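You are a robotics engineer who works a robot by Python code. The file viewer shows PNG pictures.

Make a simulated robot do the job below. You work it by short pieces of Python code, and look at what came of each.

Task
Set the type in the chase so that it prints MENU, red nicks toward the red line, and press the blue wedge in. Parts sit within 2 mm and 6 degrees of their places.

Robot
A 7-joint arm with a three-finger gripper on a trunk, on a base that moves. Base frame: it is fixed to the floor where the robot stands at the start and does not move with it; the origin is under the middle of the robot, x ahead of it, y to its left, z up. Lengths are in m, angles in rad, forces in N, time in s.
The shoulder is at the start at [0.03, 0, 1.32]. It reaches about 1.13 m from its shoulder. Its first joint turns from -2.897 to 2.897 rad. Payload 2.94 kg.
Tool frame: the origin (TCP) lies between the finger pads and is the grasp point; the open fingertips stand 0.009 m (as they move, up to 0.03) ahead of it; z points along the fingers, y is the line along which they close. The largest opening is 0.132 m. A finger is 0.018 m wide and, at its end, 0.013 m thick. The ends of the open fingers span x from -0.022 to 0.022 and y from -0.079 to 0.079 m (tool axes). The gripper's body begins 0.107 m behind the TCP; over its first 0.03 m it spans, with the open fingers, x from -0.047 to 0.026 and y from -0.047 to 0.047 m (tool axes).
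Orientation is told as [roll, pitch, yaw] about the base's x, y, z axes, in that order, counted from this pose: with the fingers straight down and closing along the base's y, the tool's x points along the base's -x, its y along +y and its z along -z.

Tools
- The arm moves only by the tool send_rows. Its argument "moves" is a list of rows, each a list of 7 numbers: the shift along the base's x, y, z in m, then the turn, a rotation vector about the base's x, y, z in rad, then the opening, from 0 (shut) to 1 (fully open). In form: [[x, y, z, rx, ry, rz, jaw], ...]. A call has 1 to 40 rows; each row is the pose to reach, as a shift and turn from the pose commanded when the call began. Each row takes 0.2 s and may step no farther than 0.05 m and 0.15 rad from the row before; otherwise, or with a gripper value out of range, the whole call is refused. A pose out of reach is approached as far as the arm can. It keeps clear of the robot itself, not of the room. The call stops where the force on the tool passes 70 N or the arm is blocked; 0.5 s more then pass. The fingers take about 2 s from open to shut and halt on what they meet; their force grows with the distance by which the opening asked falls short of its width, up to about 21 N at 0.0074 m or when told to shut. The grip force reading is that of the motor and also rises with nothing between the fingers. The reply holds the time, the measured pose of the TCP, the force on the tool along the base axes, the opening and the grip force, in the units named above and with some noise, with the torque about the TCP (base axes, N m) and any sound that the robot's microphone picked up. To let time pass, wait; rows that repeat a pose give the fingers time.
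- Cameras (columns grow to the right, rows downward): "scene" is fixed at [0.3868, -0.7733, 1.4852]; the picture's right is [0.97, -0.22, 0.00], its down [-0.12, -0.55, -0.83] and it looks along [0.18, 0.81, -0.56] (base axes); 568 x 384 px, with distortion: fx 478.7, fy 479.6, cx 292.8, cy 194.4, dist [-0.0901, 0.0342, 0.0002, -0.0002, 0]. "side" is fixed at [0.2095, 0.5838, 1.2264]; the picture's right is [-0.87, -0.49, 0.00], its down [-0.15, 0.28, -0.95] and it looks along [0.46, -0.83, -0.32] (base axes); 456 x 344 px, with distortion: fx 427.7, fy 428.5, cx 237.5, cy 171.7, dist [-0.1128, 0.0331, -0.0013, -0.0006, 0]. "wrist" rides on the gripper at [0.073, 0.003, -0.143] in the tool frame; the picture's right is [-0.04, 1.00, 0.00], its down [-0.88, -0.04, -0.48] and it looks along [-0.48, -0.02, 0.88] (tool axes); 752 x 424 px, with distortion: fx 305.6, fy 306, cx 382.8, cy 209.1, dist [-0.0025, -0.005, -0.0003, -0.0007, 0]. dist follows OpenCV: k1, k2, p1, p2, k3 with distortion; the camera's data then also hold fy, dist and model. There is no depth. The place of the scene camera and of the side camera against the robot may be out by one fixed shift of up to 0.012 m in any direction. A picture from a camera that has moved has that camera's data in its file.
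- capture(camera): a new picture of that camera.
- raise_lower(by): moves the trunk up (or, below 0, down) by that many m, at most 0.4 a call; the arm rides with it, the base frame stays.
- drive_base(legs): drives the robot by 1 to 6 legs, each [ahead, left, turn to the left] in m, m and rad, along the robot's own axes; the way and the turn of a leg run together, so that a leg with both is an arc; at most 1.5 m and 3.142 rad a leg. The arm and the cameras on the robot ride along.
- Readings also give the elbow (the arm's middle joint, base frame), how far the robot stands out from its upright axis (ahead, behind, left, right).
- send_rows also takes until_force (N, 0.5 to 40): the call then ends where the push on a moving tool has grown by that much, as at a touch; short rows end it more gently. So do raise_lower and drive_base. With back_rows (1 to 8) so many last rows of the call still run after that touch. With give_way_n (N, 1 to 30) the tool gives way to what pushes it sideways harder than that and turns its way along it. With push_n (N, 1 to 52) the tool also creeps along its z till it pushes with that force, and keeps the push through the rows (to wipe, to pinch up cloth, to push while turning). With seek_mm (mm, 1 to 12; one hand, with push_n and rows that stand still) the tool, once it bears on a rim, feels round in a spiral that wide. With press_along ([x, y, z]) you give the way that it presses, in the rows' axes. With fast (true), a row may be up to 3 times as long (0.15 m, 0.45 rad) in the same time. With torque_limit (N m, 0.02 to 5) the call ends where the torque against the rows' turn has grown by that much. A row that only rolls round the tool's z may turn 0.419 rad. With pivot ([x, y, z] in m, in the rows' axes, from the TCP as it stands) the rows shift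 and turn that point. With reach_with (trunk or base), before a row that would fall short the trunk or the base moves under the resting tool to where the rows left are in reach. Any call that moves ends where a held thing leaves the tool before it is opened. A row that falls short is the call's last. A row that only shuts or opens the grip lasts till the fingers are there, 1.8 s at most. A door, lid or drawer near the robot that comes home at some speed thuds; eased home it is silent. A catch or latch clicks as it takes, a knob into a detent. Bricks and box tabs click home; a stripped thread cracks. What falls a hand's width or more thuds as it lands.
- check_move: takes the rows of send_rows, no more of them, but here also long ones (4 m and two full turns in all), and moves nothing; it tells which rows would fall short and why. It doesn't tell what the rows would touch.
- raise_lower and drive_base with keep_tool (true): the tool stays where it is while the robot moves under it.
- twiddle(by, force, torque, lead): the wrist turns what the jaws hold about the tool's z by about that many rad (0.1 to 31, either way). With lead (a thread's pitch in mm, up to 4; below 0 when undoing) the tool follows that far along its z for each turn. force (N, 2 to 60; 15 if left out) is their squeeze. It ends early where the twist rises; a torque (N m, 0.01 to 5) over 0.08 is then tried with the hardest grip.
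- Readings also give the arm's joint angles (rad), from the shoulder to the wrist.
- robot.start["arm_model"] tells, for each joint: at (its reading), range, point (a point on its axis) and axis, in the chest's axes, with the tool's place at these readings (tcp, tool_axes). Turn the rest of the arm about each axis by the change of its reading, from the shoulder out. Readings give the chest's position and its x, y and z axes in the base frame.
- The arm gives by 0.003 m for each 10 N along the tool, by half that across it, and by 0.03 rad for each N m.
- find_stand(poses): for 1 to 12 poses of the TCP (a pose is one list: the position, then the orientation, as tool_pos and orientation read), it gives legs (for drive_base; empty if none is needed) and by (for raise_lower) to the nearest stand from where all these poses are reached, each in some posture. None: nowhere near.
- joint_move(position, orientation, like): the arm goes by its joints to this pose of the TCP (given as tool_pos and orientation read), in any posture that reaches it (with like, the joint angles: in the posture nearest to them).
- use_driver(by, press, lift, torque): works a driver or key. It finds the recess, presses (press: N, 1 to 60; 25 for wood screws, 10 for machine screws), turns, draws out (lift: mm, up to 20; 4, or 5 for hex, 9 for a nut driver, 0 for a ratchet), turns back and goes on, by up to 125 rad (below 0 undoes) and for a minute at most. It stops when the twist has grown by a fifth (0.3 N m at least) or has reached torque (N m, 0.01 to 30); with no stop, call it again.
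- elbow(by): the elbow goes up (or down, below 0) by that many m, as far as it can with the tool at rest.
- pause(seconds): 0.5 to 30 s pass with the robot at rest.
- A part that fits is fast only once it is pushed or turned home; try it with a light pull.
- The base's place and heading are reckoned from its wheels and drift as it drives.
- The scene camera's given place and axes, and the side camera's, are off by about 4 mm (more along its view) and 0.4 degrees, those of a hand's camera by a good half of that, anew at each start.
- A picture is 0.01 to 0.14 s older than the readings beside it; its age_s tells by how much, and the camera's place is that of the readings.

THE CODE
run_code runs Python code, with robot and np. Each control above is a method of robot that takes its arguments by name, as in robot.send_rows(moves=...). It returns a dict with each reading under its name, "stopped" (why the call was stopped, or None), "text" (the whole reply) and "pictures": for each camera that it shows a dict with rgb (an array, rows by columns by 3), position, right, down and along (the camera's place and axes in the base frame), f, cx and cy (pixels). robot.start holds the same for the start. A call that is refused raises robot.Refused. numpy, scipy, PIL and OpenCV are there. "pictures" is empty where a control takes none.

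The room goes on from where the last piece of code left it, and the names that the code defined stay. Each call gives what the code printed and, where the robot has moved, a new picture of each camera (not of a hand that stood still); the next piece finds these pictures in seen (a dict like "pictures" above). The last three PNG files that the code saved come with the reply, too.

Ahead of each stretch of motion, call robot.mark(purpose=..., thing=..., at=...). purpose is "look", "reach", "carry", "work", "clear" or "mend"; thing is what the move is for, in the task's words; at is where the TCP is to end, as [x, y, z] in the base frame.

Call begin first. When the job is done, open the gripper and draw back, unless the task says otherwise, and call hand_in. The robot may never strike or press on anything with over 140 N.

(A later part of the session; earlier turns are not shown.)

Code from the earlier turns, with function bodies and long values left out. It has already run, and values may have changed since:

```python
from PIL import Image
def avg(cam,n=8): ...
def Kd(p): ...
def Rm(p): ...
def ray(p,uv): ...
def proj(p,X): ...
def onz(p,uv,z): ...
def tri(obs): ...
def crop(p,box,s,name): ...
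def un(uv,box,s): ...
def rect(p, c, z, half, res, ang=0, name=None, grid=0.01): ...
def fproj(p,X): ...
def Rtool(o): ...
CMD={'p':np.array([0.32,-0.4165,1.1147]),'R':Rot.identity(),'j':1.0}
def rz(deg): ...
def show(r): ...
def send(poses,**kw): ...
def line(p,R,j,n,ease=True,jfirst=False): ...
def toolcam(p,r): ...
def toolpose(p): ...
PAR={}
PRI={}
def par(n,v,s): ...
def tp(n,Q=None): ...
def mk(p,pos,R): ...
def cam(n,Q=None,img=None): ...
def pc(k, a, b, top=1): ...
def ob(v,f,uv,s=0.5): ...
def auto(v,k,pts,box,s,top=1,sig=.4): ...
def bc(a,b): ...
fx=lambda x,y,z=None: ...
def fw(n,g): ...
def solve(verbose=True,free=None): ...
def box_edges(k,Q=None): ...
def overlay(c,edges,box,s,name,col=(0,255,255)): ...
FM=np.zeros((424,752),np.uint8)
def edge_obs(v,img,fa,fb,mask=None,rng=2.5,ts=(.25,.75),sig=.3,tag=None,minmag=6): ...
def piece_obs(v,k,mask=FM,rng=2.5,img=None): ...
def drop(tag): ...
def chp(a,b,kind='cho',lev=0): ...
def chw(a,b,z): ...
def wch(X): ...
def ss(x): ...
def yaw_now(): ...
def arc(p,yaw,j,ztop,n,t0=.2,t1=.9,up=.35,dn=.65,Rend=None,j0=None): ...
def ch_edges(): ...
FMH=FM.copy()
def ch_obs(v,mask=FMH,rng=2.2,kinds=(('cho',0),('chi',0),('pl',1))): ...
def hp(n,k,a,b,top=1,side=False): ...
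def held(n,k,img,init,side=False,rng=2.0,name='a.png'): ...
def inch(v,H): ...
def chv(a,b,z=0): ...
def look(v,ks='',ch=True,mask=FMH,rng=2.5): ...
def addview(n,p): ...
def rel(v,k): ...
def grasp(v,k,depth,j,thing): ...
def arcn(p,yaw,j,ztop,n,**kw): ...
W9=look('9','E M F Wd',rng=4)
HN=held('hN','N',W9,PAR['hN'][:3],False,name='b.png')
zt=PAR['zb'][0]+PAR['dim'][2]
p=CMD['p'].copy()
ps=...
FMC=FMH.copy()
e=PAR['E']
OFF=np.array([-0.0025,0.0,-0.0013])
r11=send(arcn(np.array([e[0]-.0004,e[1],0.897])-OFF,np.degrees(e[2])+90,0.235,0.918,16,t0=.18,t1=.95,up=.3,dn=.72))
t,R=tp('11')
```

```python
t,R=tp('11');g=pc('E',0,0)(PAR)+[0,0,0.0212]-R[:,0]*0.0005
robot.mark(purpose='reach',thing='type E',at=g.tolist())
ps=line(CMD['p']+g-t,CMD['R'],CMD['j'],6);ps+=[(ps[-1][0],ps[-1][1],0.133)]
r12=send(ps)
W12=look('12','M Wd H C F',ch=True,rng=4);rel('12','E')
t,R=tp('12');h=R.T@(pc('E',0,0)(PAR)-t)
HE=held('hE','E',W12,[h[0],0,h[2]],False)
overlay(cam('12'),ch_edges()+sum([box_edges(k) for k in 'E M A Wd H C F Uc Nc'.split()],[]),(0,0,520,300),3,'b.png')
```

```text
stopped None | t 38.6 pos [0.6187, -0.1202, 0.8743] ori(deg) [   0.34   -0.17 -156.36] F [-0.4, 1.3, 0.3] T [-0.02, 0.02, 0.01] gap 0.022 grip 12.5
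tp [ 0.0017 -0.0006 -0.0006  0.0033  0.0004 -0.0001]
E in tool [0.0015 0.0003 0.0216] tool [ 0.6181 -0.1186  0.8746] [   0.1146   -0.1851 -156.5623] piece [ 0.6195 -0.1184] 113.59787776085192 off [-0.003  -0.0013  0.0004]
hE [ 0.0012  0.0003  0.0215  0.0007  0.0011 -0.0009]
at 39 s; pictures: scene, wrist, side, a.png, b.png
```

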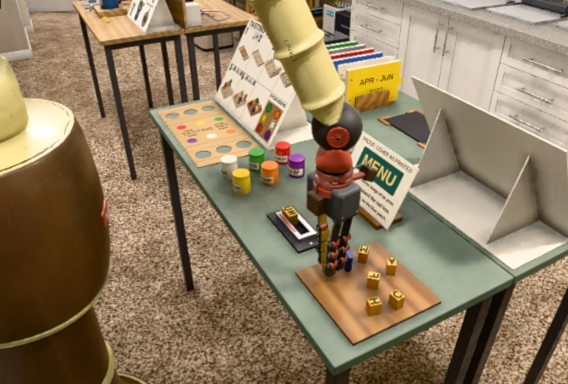

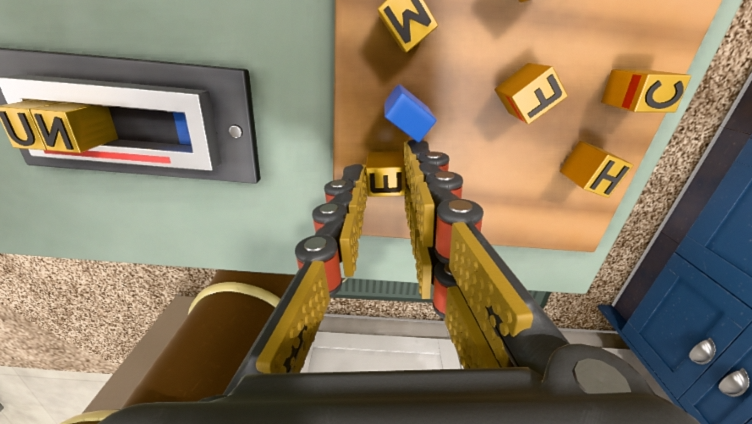

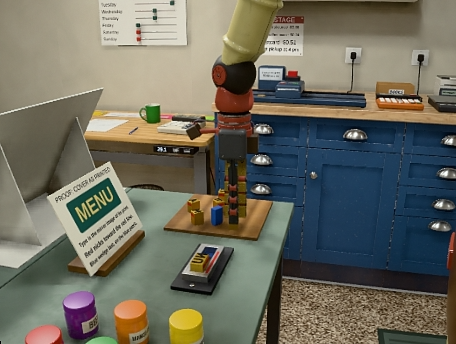

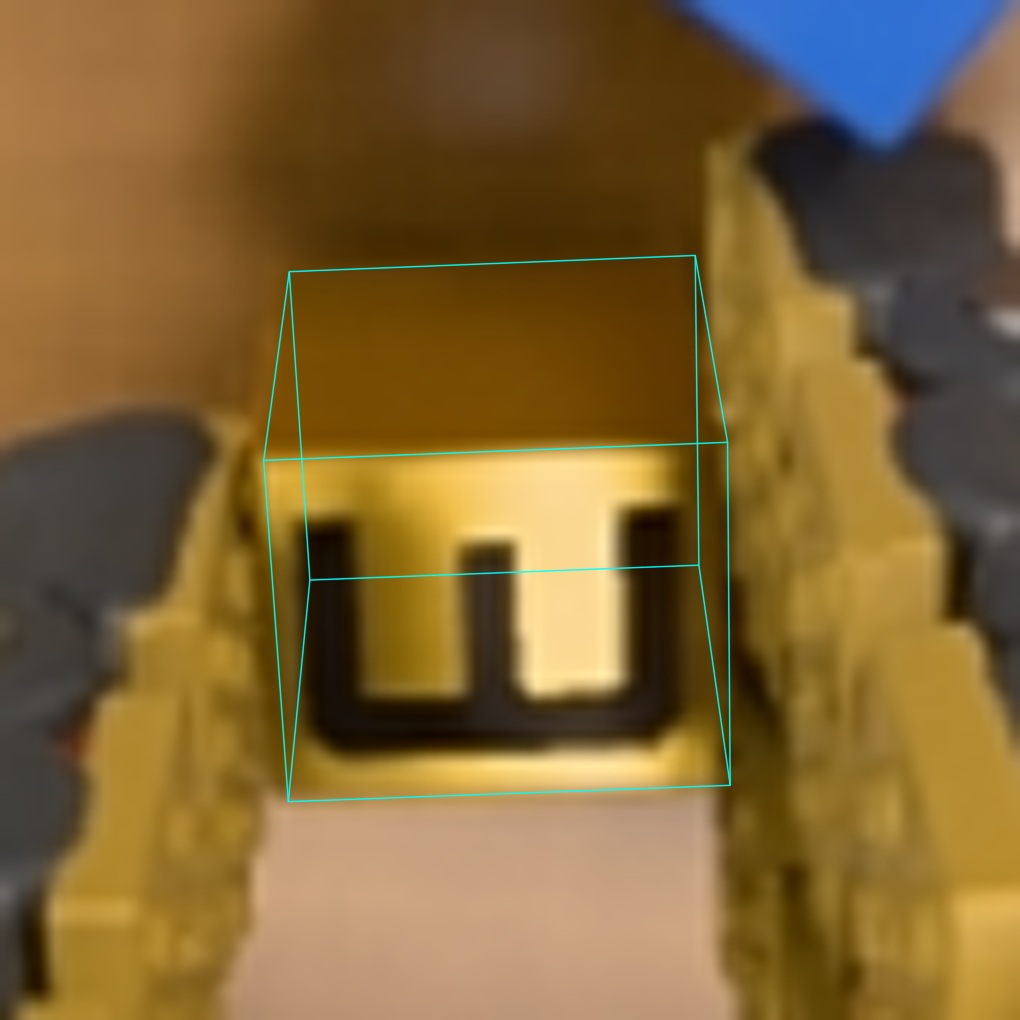

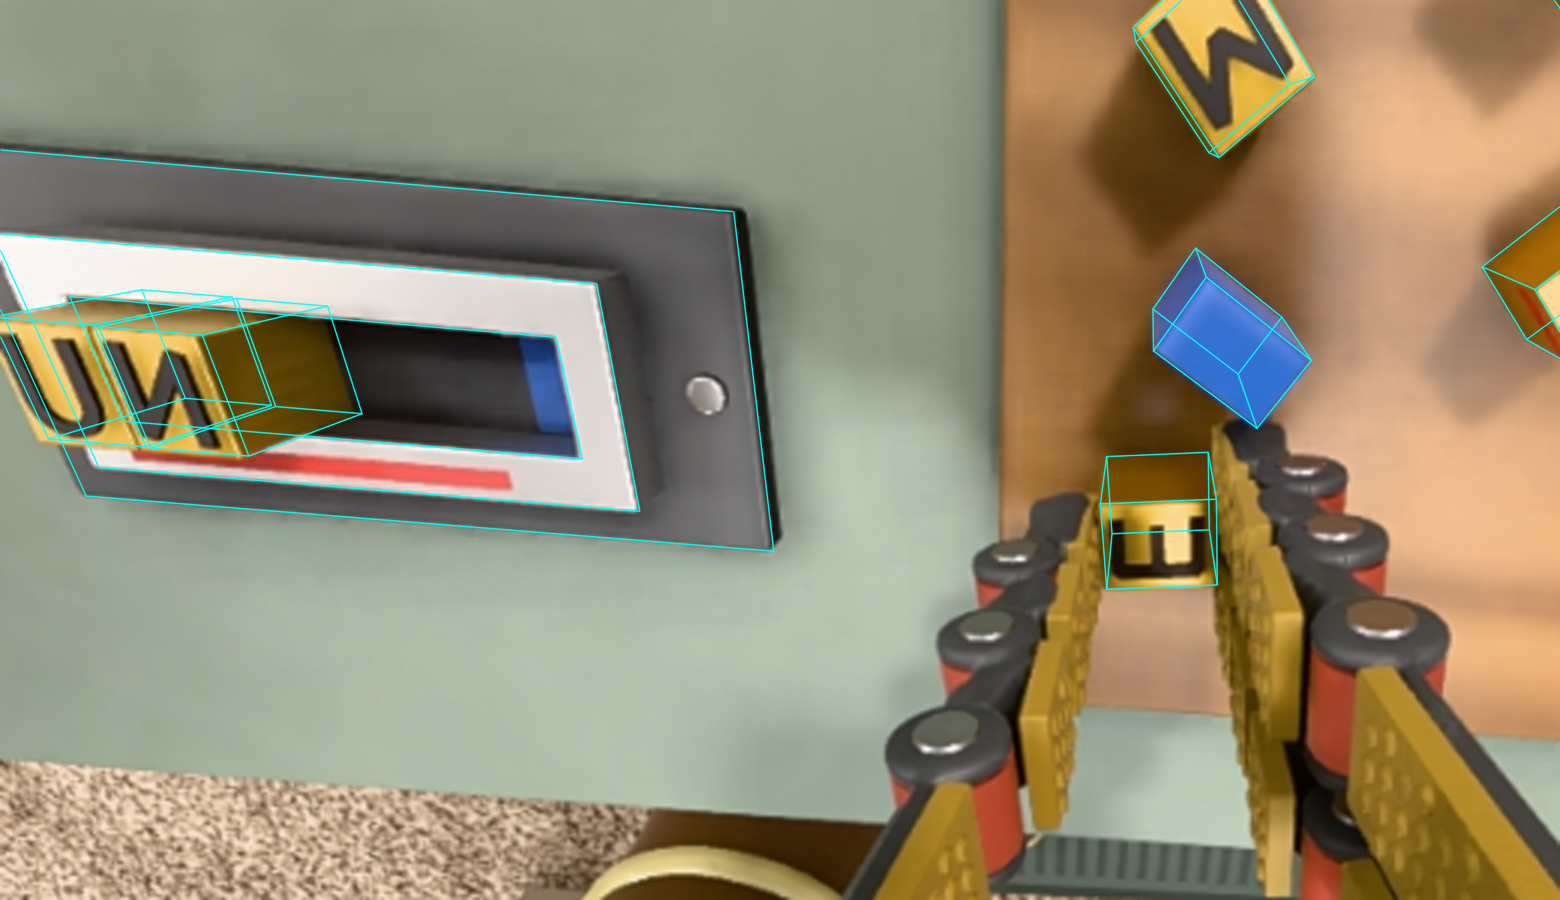

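```python
OFF=np.array([-0.0022,-0.0008,-0.0004])
robot.mark(purpose='carry',thing='type E',at=chw(0,-0.0033,0.8745).tolist())
r13=send(arcn(chw(0.0,-0.0058,0.894)-OFF,np.degrees(PAR['ch'][2])-90,0.133,0.918,19,t0=.2,t1=.92,up=.3,dn=.72))
FMC=FMH.copy();FMC[70:210,357:408]=1
W13=look('13','M Wd',mask=FMC,rng=4)
HE=held('hE','E',W13,PAR['hE'][:3],False,name='b.png');inch('13',HE)
overlay(cam('13'),ch_edges()+sum([box_edges(k) for k in 'Uc Nc M Wd'.split()],[]),(290,15,490,380),4,'a.png')
```

```text
stopped None | t 43.4 pos [0.5909, 0.0323, 0.8946] ori(deg) [ -0.29  -0.06 -74.2 ] F [-0.6, 0.3, -1.8] T [0.02, -0.02, 0.05] gap 0.022 grip 12.1
tp [ 0.0007  0.0002  0.0007  0.0007  0.0002 -0.0003]
hE [ 0.0016  0.0001  0.0214 -0.0007  0.0262  0.0055]
foot [  0.    -3.87 845.07] [[10.8, 4.9], [-10.7, 5.0], [-10.8, -12.6], [10.7, -12.8]]
top [  0.14  -4.57 872.64] [[10.9, 4.1], [-10.5, 4.3], [-10.7, -13.3], [10.8, -13.5]]
tool [0.5906 0.0325 0.894 ] [ -0.3245  -0.0308 -74.1367] off [-0.002  -0.0011 -0.0004]
at 43 s; pictures: scene, wrist, side, b.png, a.png
```

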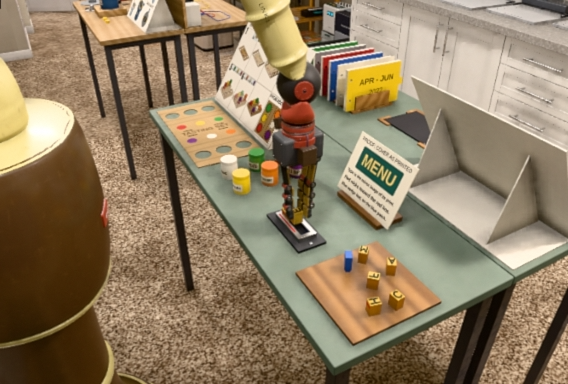

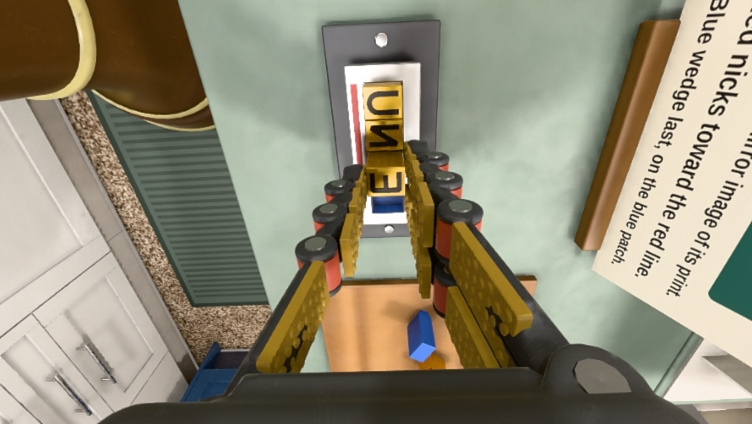

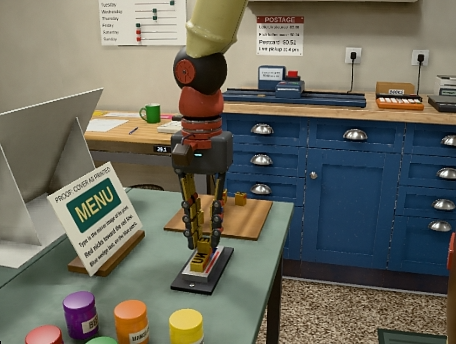

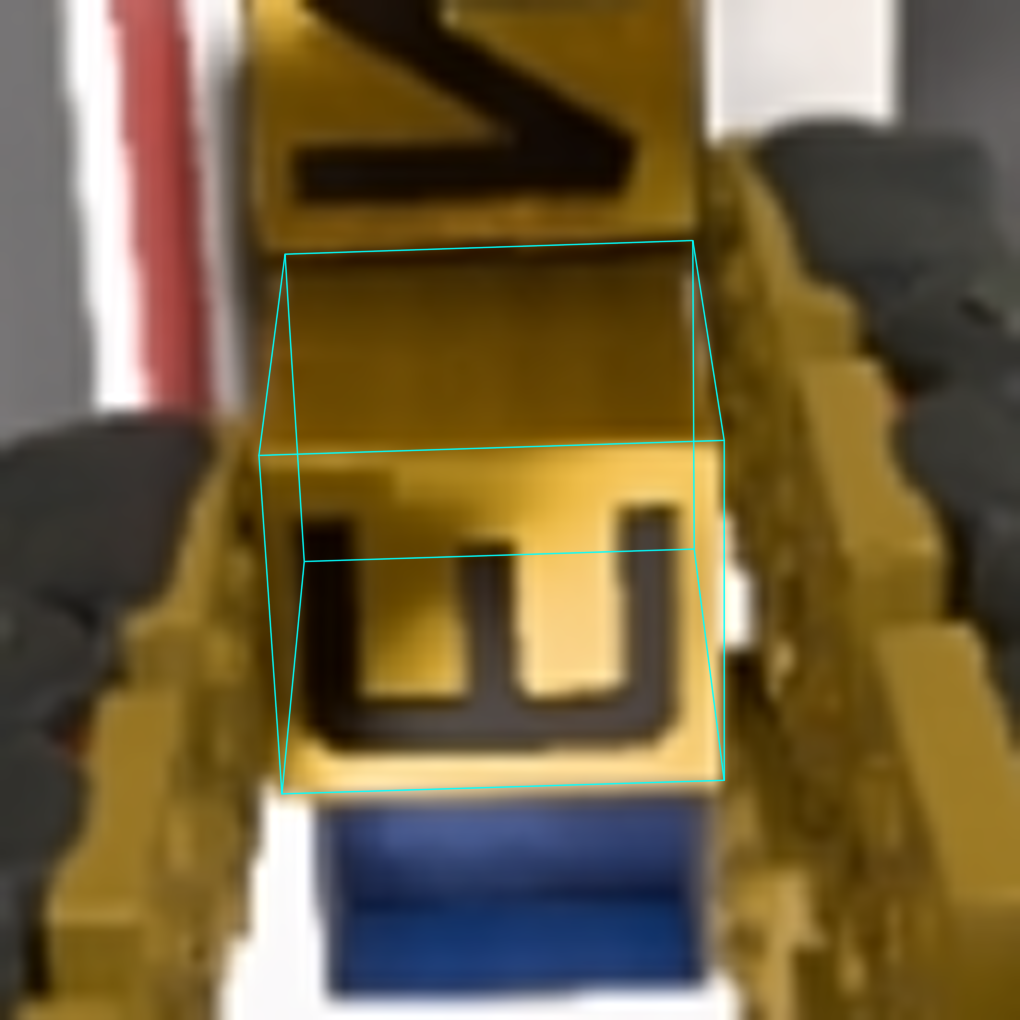

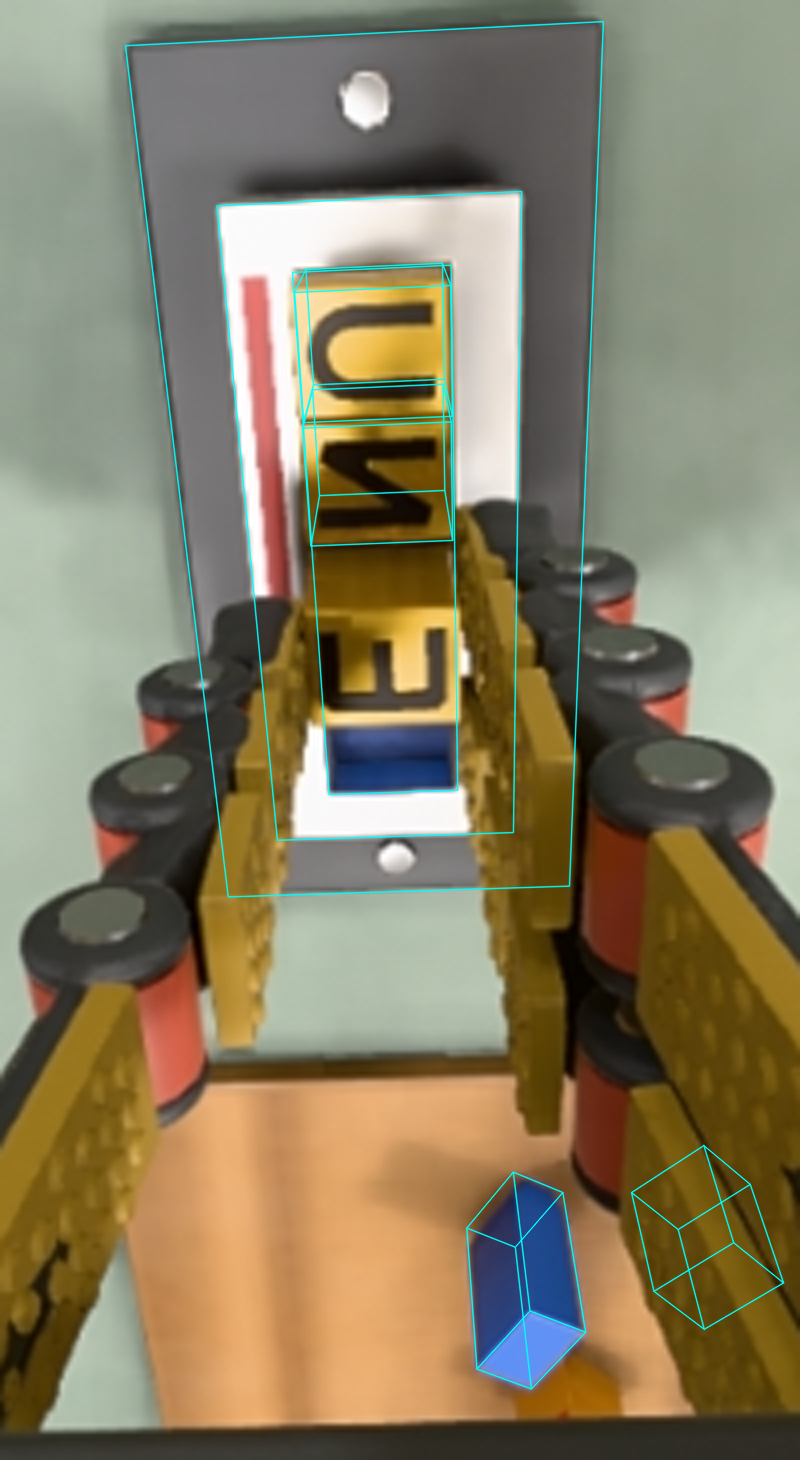

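```python
PAR['hE']=np.array([0.0014,0.0001,0.0215,0,0,0]);PRI['hE']=(PAR['hE'].copy(),PRI['hE'][1])
robot.mark(purpose='carry',thing='type E',at=chw(0,-0.0033,0.8745).tolist())
p=CMD['p'].copy()
ps=[(p+chv(0.00035*s,0.0029*s,-dz),CMD['R'],0.133) for s,dz in((.3,0.0015),(.6,0.004),(.8,0.007),(.9,0.010),(1,0.013),(1,0.016),(1,0.018),(1,0.0194),(1,0.0203))]
r14=send(ps,until_force=4)
FMC=FMH.copy();FMC[85:210,357:410]=1
W14=look('14','Wd',mask=FMC,rng=4);inch('14',HE)
overlay(cam('14'),ch_edges(),(300,20,480,290),5,'a.png')
```

```text
stopped stopped in row 5: the force on the tool changed by as much as was asked; the commanded pose now lies on the row's line, as far along as the tool got | t 44.9 pos [0.5912, 0.0366, 0.8852] ori(deg) [ -0.29  -0.17 -74.08] F [0.1, -0.4, -1.2] T [-0.03, -0.02, 0.03] gap 0.022 grip 11.7
tp [-0.0002  0.0011  0.0014  0.      0.0003  0.0002]
foot [  0.64  -0.9  836.27] [[11.4, 7.9], [-10.1, 7.9], [-10.1, -9.7], [11.4, -9.7]]
top [  0.78  -0.77 863.85] [[11.5, 8.0], [-9.9, 8.1], [-10.0, -9.6], [11.5, -9.6]]
tool [0.5901 0.0365 0.8854] [ -0.3014  -0.2642 -74.1593] off [-0.002   0.0001  0.0113]
at 45 s; pictures: scene, wrist, side, a.png
```

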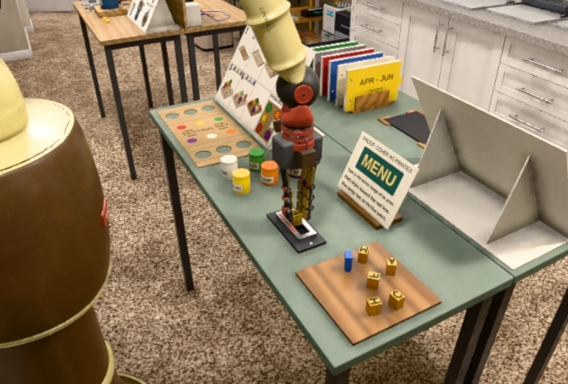

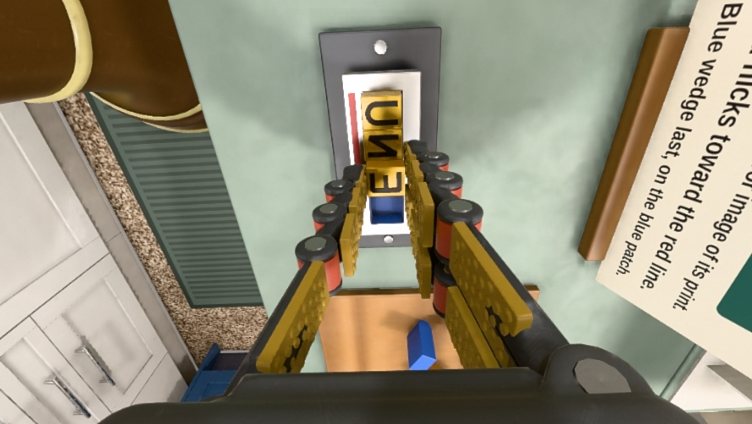

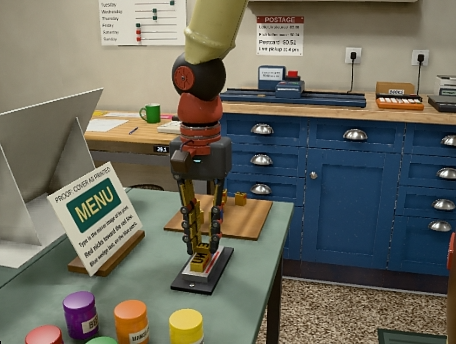

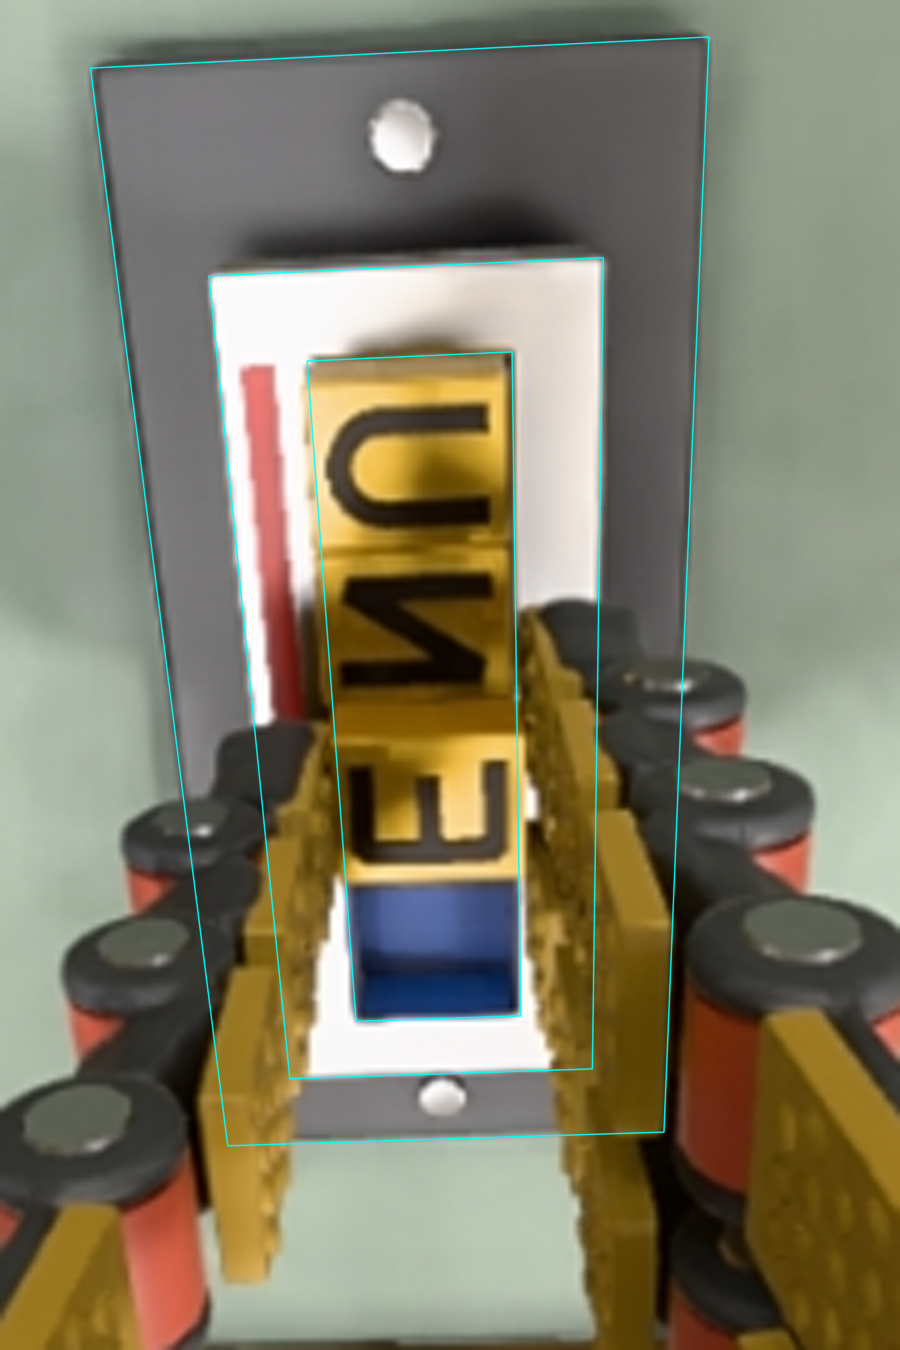

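```python
a=rect(cam('13'),chw(0,0.015,0),zt,(0.022,0.045),0.00006,PAR['ch'][2],None,0.005)
b=rect(cam('14'),chw(0,0.015,0),zt,(0.022,0.045),0.00006,PAR['ch'][2],None,0.005)
Image.fromarray(np.vstack([a,b])).save('a.png')
Image.fromarray(np.hstack([crop(W13,(350,130,420,215),10,None),crop(W14,(350,130,420,215),10,None)])).save('b.png')
print(r14['text'])
```

```text
clock: 44.9
tool_pos: [0.5912, 0.0366, 0.8852]
orientation: [-0.005, -0.003, -1.293]
force: [0.1, -0.4, -1.2]
torque: [-0.03, -0.02, 0.03]
finger_gap: 0.022
grip_force: 11.7
joint angles: [-0.04, 0.602, 0.695, 1.456, 0.019, 0.38, 1.314]
elbow: [0.3824, 0.0162, 1.5283]
joints allow a turn about the tool's z of: [1.571, -4.363]
trunk travel left (down, up): [-0.384, 0.156]
robot x, y, heading: [-0.002, -0.0007, 0.001]
stands out: [0.643, 0.27, 0.297, 0.27]
chest position: [0.0157, 0.0172, 1.3217]
chest axes: [[0.9999, -0.0002, -0.0119], [0.0001, 0.9999, -0.0128], [0.0119, 0.0128, 0.9998]]
stopped in row 5: the force on the tool changed by as much as was asked; the commanded pose now lies on the row's line, as far along as the tool got
at 45 s; pictures: a.png, b.png
```

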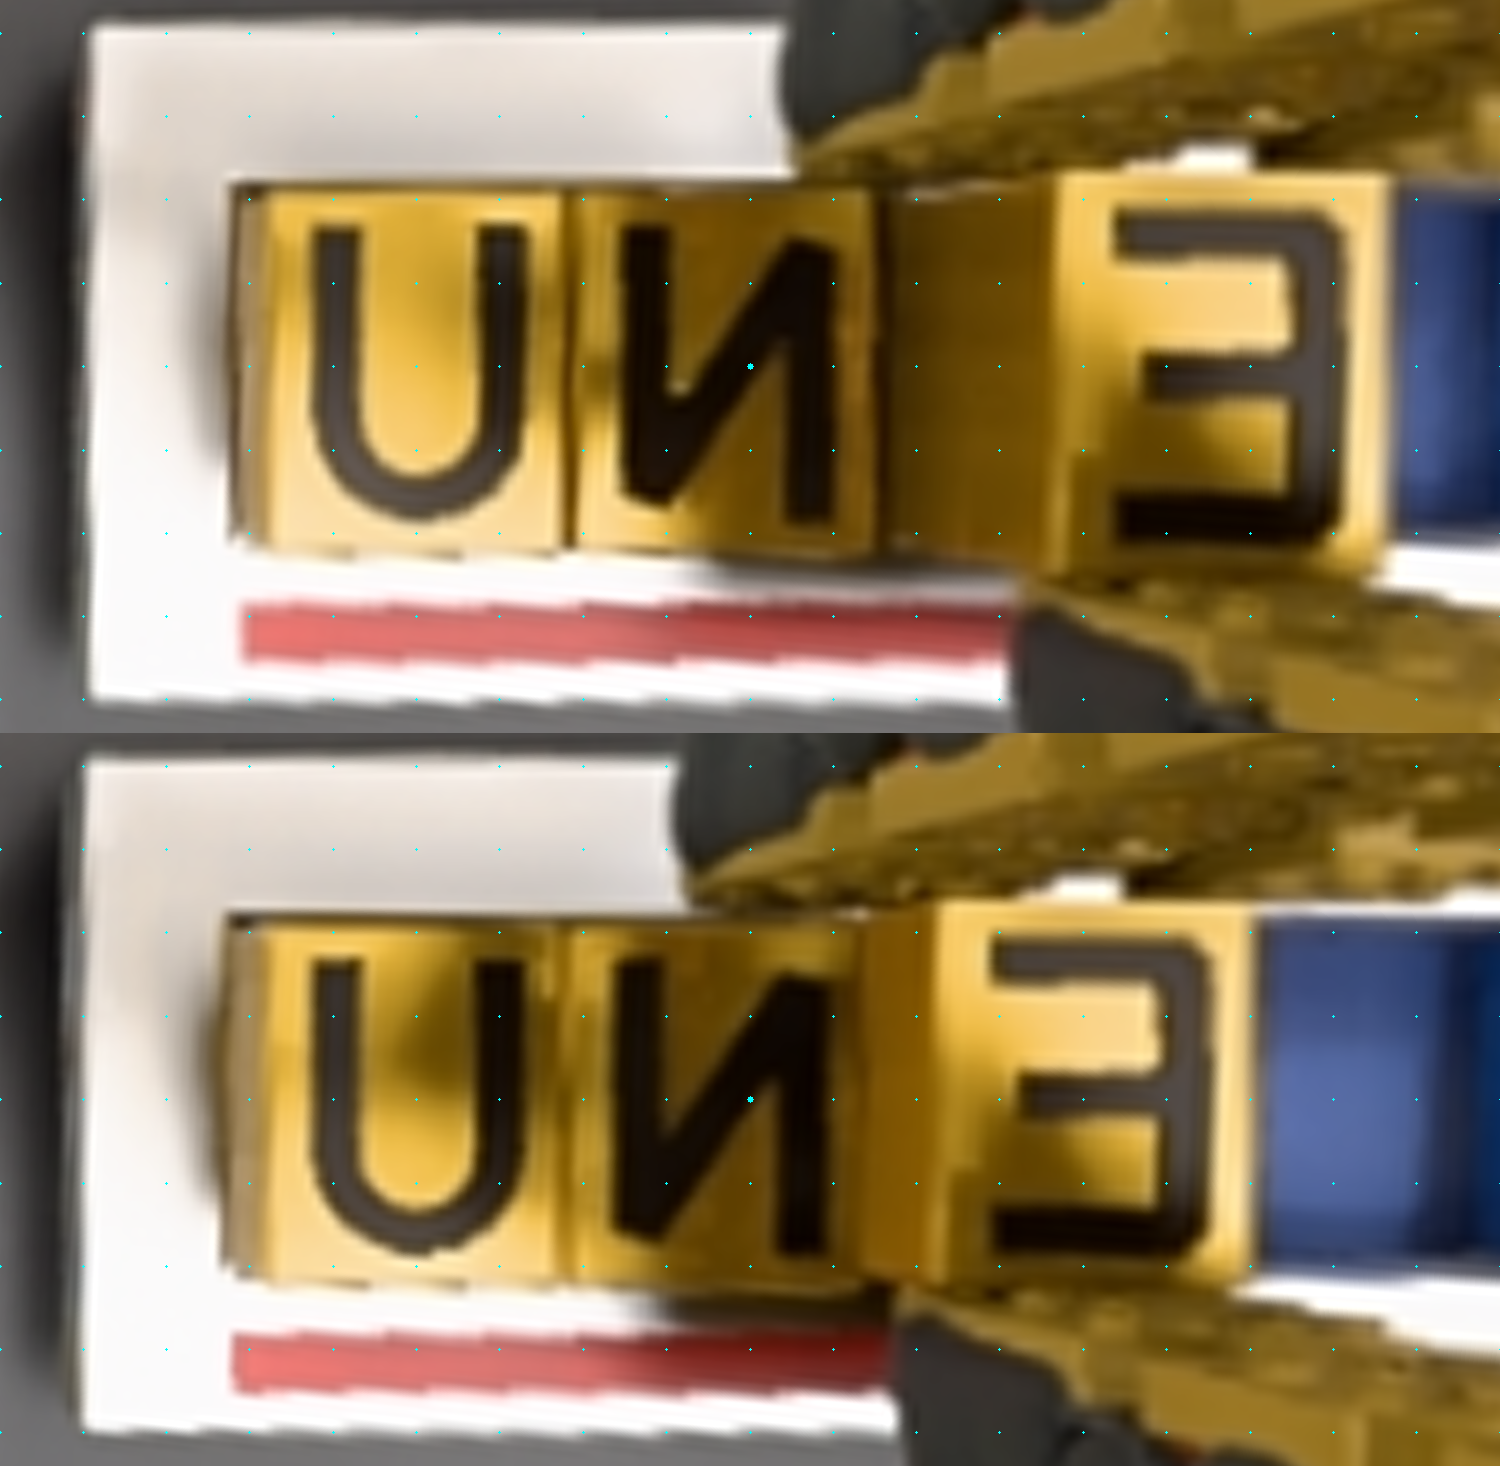

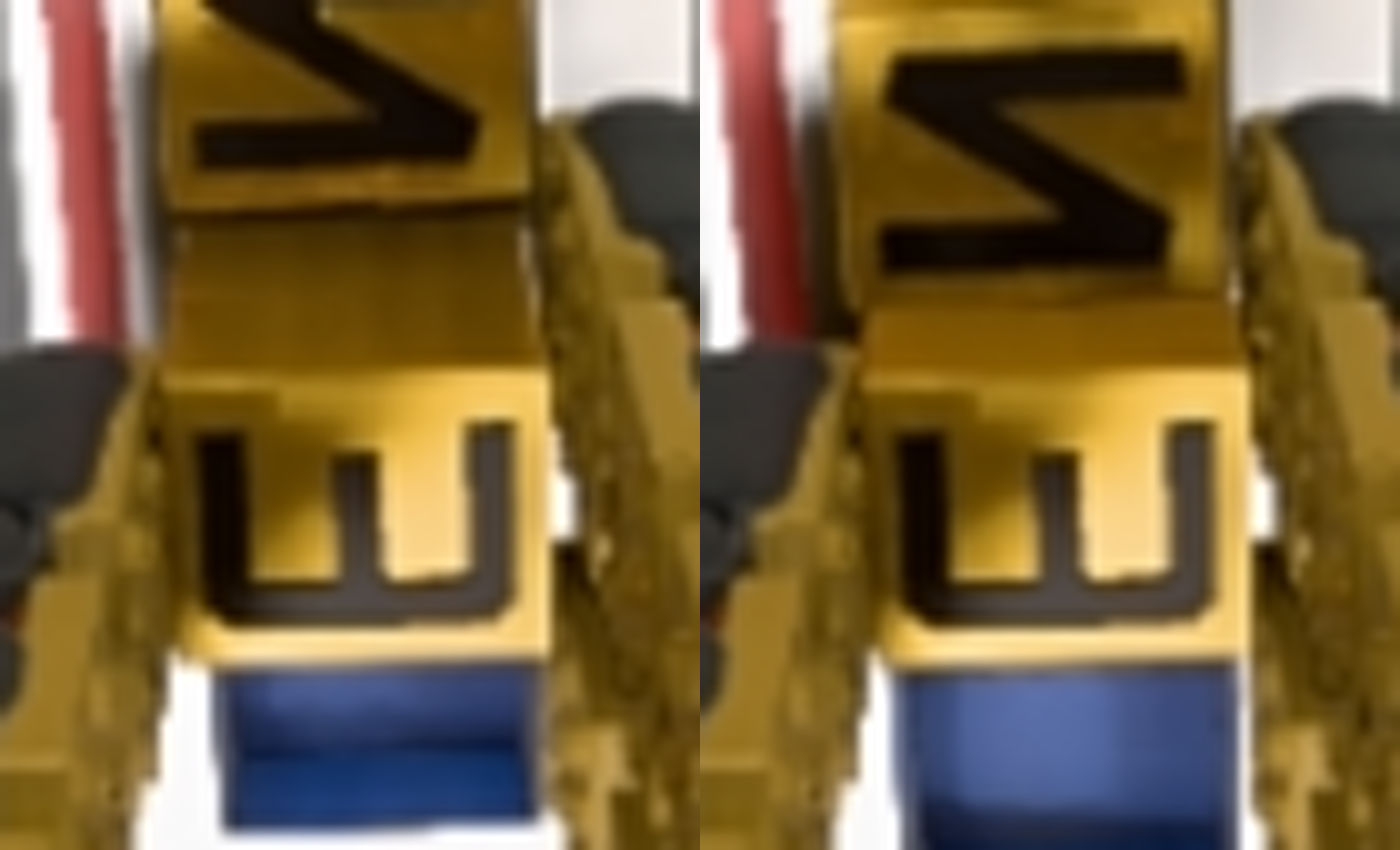

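```python
CMD['p']=p+chv(0.0003,0.0026,-0.0095)
robot.mark(purpose='carry',thing='type E',at=chw(0,-0.0033,0.8745).tolist())
p=CMD['p'].copy()
ps=[(p+chv(-0.0003*s,-0.0004*s,-dz),CMD['R'],0.133) for s,dz in((.6,0.0012),(1,0.0035),(1,0.0065),(1,0.009),(1,0.0104),(1,0.0112))]
r15=send(ps,until_force=5)
W15=look('15','Wd',mask=FMC,rng=4);inch('15',HE)
rect(cam('15'),chw(0,0.01,0),zt,(0.025,0.05),0.00007,PAR['ch'][2],'a.png',0.005);
```

```text
stopped None | t 46.3 pos [0.5904, 0.0336, 0.8753] ori(deg) [ -0.29  -0.06 -74.2 ] F [-0.3, -1.0, -0.9] T [0.01, -0.02, 0.01] gap 0.022 grip 12.1
tp [-0.      0.0017 -0.0001 -0.0003 -0.0002  0.0008]
foot [ -0.04  -2.36 826.35] [[10.7, 6.4], [-10.8, 6.5], [-10.8, -11.1], [10.7, -11.2]]
top [  0.08  -2.23 853.92] [[10.8, 6.5], [-10.6, 6.6], [-10.7, -11.0], [10.8, -11.1]]
tool [0.5898 0.0349 0.8754] [ -0.2468  -0.263  -74.1755] off [-0.0022 -0.0007  0.0017]
at 46 s; pictures: scene, wrist, side, a.png
```

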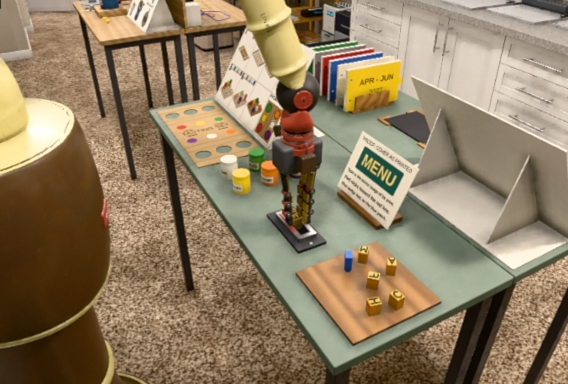

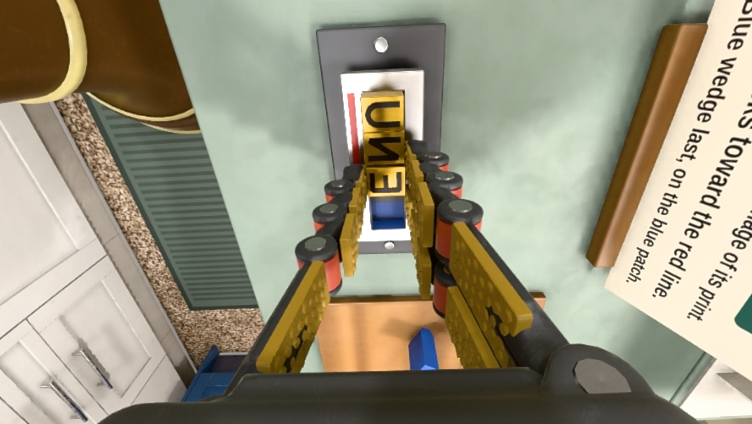

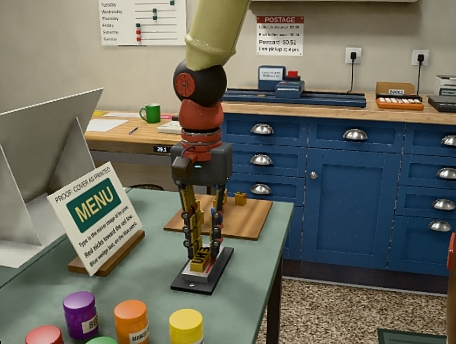

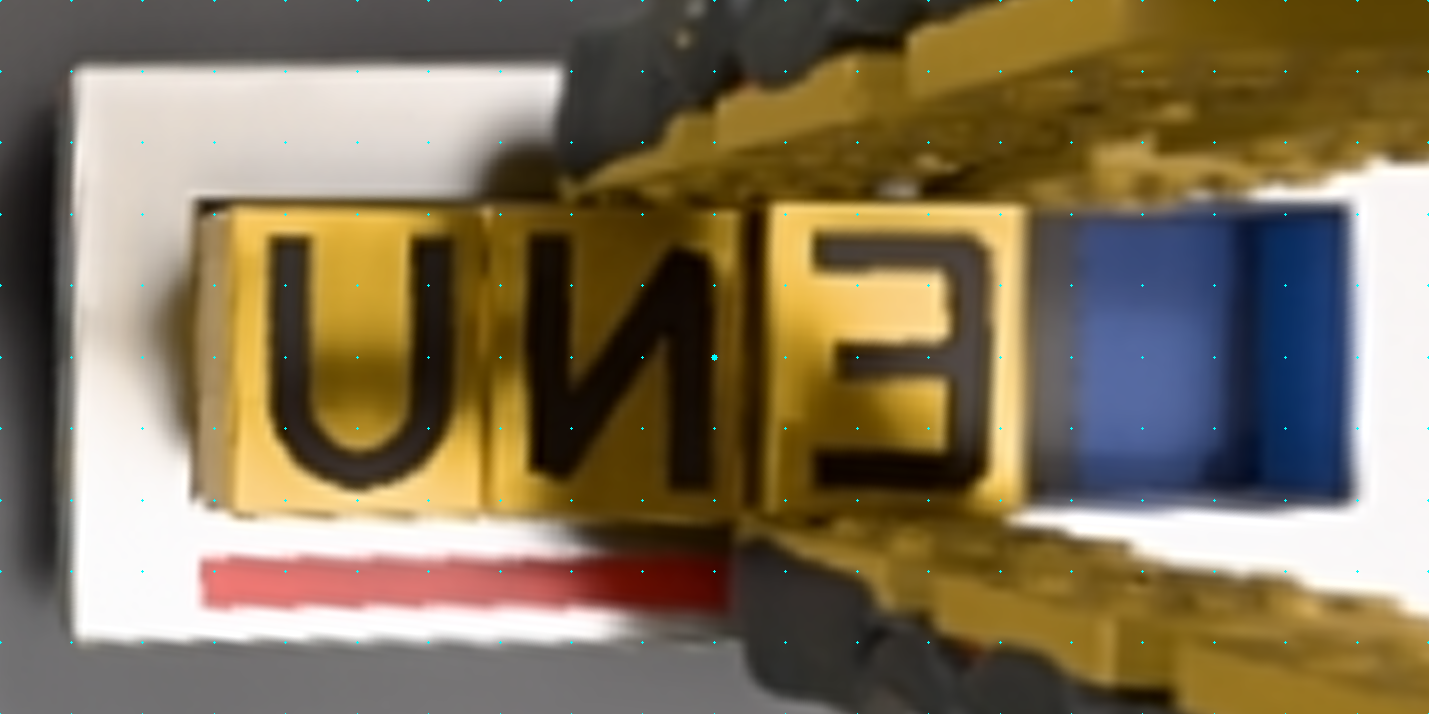

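```python
robot.mark(purpose='carry',thing='type E',at=chw(0,-0.003,0.8745).tolist())
p=CMD['p']+chv(0,0.0008,-0.001)
send([(p,CMD['R'],0.133),(p,CMD['R'],0.235)])
PAR['Nc'][:2]=chw(0,0.0166,0)[:2];par('Ec',[*chw(0,-0.0015,0)[:2],PAR['ch'][2]+np.pi],[.003,.003,.05])
m=PAR['M'];OFF=np.array([-0.0024,-0.0004,0.0005])
robot.mark(purpose='reach',thing='type M',at=[m[0],m[1],0.874])
r16=send(arcn(np.array([m[0],m[1],0.897])-OFF,np.degrees(m[2])-90,0.235,0.916,14,t0=.2,t1=.95,up=.33,dn=.7))
W16=look('16','M Wd H C F A',ch=True,mask=FM,rng=4)
overlay(cam('16'),ch_edges()+sum([box_edges(k) for k in 'M A Wd H C F Uc Nc Ec'.split()],[]),(130,0,650,300),3,'a.png')
rel('16','M')
t,R=tp('16');print([(R.T@(pc('Wd',a,b)(PAR)-t)*1000).round(1) for a in(1,-1) for b in(1,-1)])
```

```text
stopped None | t 47.2 pos [0.5882, 0.0342, 0.8752] ori(deg) [ -0.23  -0.34 -74.08] F [0.1, 0.1, -0.2] T [-0.01, 0.03, 0.04] gap 0.0308 grip 0.1
stopped None | t 50.3 pos [0.6984, -0.1002, 0.8981] ori(deg) [ -0.29   0.17 -31.23] F [0.7, -0.2, 0.2] T [0.04, 0.01, 0.04] gap 0.0308 grip 0.1
tp [-0.0001  0.0013 -0.0002 -0.0013  0.0002  0.0007]
M in tool [-0.0001  0.0009  0.0456] tool [ 0.6965 -0.0991  0.8986] [ -0.2947   0.1655 -31.2906] piece [ 0.6968 -0.0984] 58.819510620981305 off [-0.0027 -0.001   0.0021]
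[array([ 33.4, -25.3,  35.7]), array([ 20.2, -21.4,  35.6]), array([ 27.4, -45.8,  35.8]), array([ 14.2, -41.9,  35.7])]
at 50 s; pictures: scene, wrist, side, a.png
```

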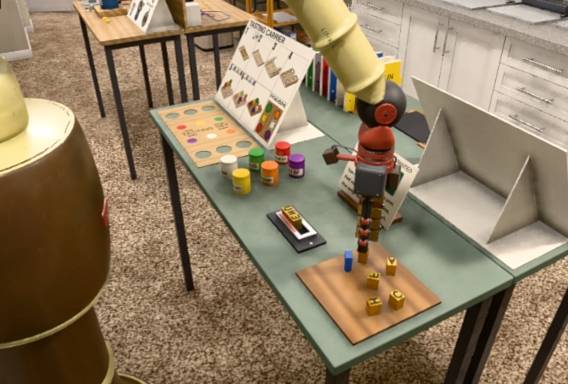

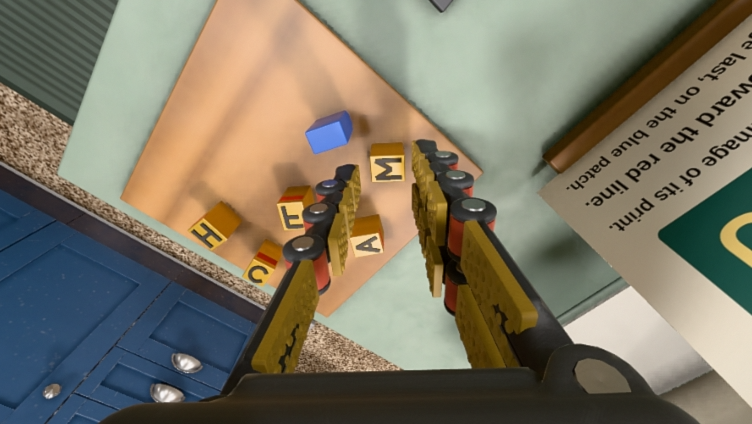

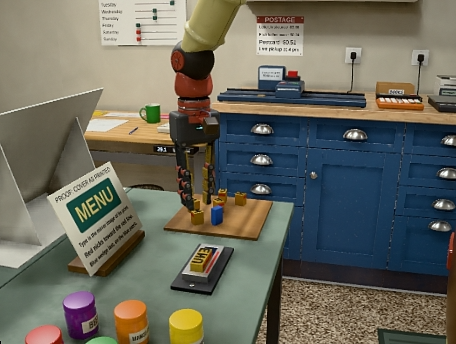

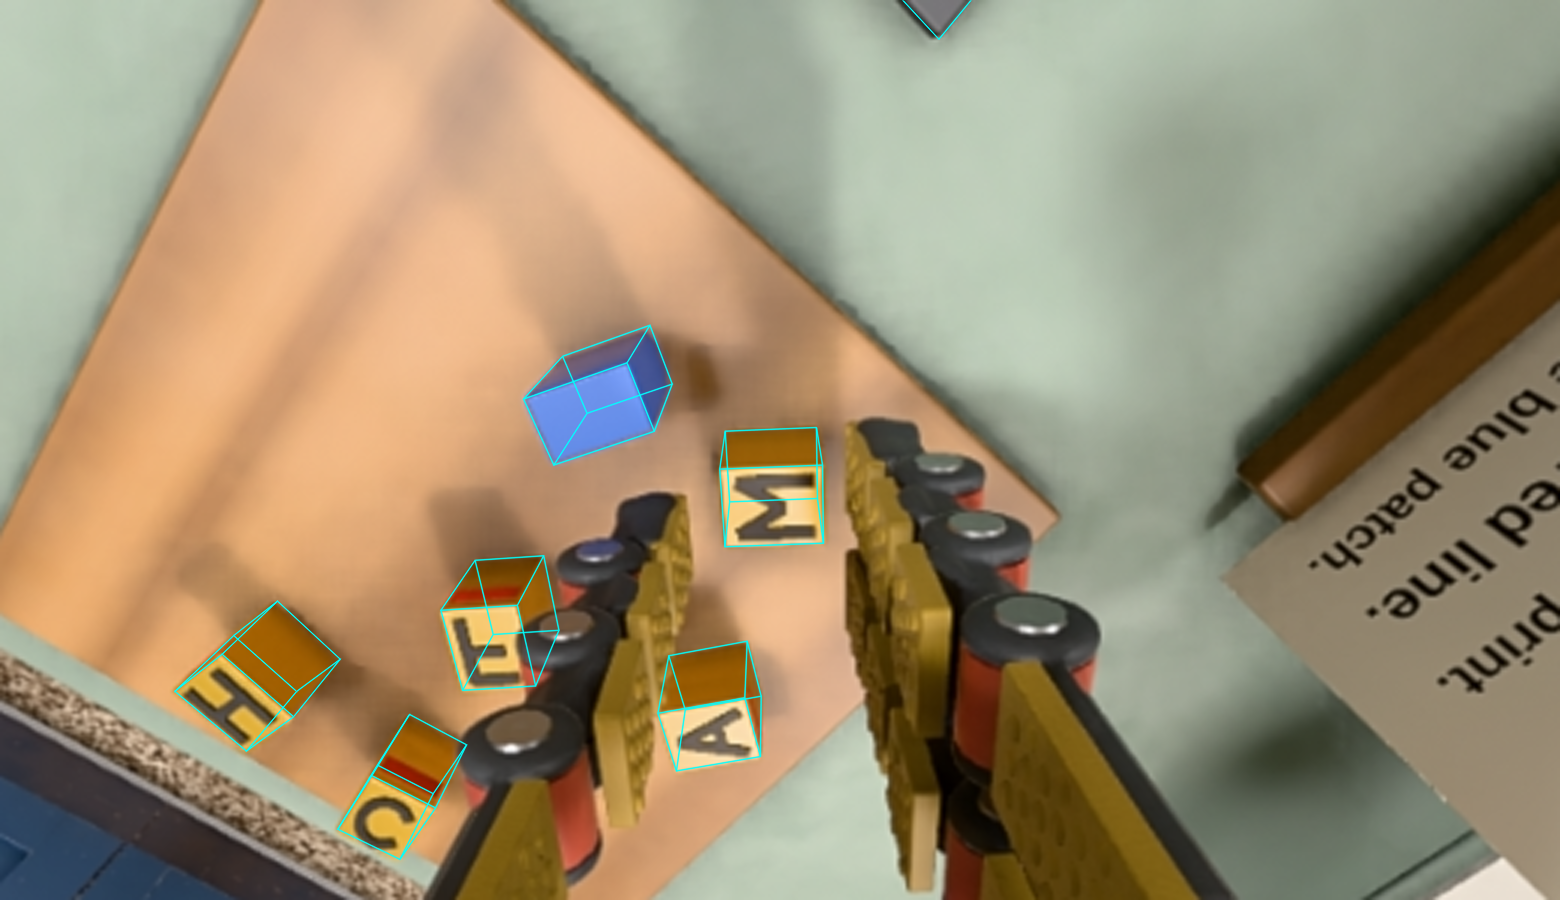

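```python
t,R=tp('16');g=pc('M',0,0)(PAR)+[0,0,0.021]
robot.mark(purpose='reach',thing='type M',at=g.tolist())
ps=line(CMD['p']+g-t,CMD['R'],CMD['j'],6);ps+=[(ps[-1][0],ps[-1][1],0.133)]
r17=send(ps)
W17=look('17','A Wd H C F',ch=False,rng=4);rel('17','M')
t,R=tp('17');h=R.T@(pc('M',0,0)(PAR)-t)
HM=held('hM','M',W17,[h[0],0,h[2]],False)
overlay(cam('17'),sum([box_edges(k) for k in 'M A Wd H C F'.split()],[]),(130,60,520,340),3,'b.png')
D17=avg('side');crop(D17,(165,180,265,300),9,'c.png');
```

```text
stopped None | t 53.1 pos [0.698, -0.0981, 0.873] ori(deg) [ -0.4    0.11 -31.23] F [0.0, 0.2, 0.2] T [0.0, 0.01, 0.0] gap 0.022 grip 12.3
tp [-0.0017  0.0007  0.0006 -0.0003  0.0009  0.0017]
M in tool [ 0.0005 -0.0009  0.0196] tool [ 0.6978 -0.0978  0.8726] [ -0.5209   0.133  -31.3507] piece [ 0.6968 -0.0984] 58.819510620981305 off [-0.0017 -0.0004  0.0007]
hM [ 0.0008  0.0002  0.0195 -0.0011  0.0075  0.0048]
at 53 s; pictures: scene, wrist, side, a.png, b.png, c.png
```

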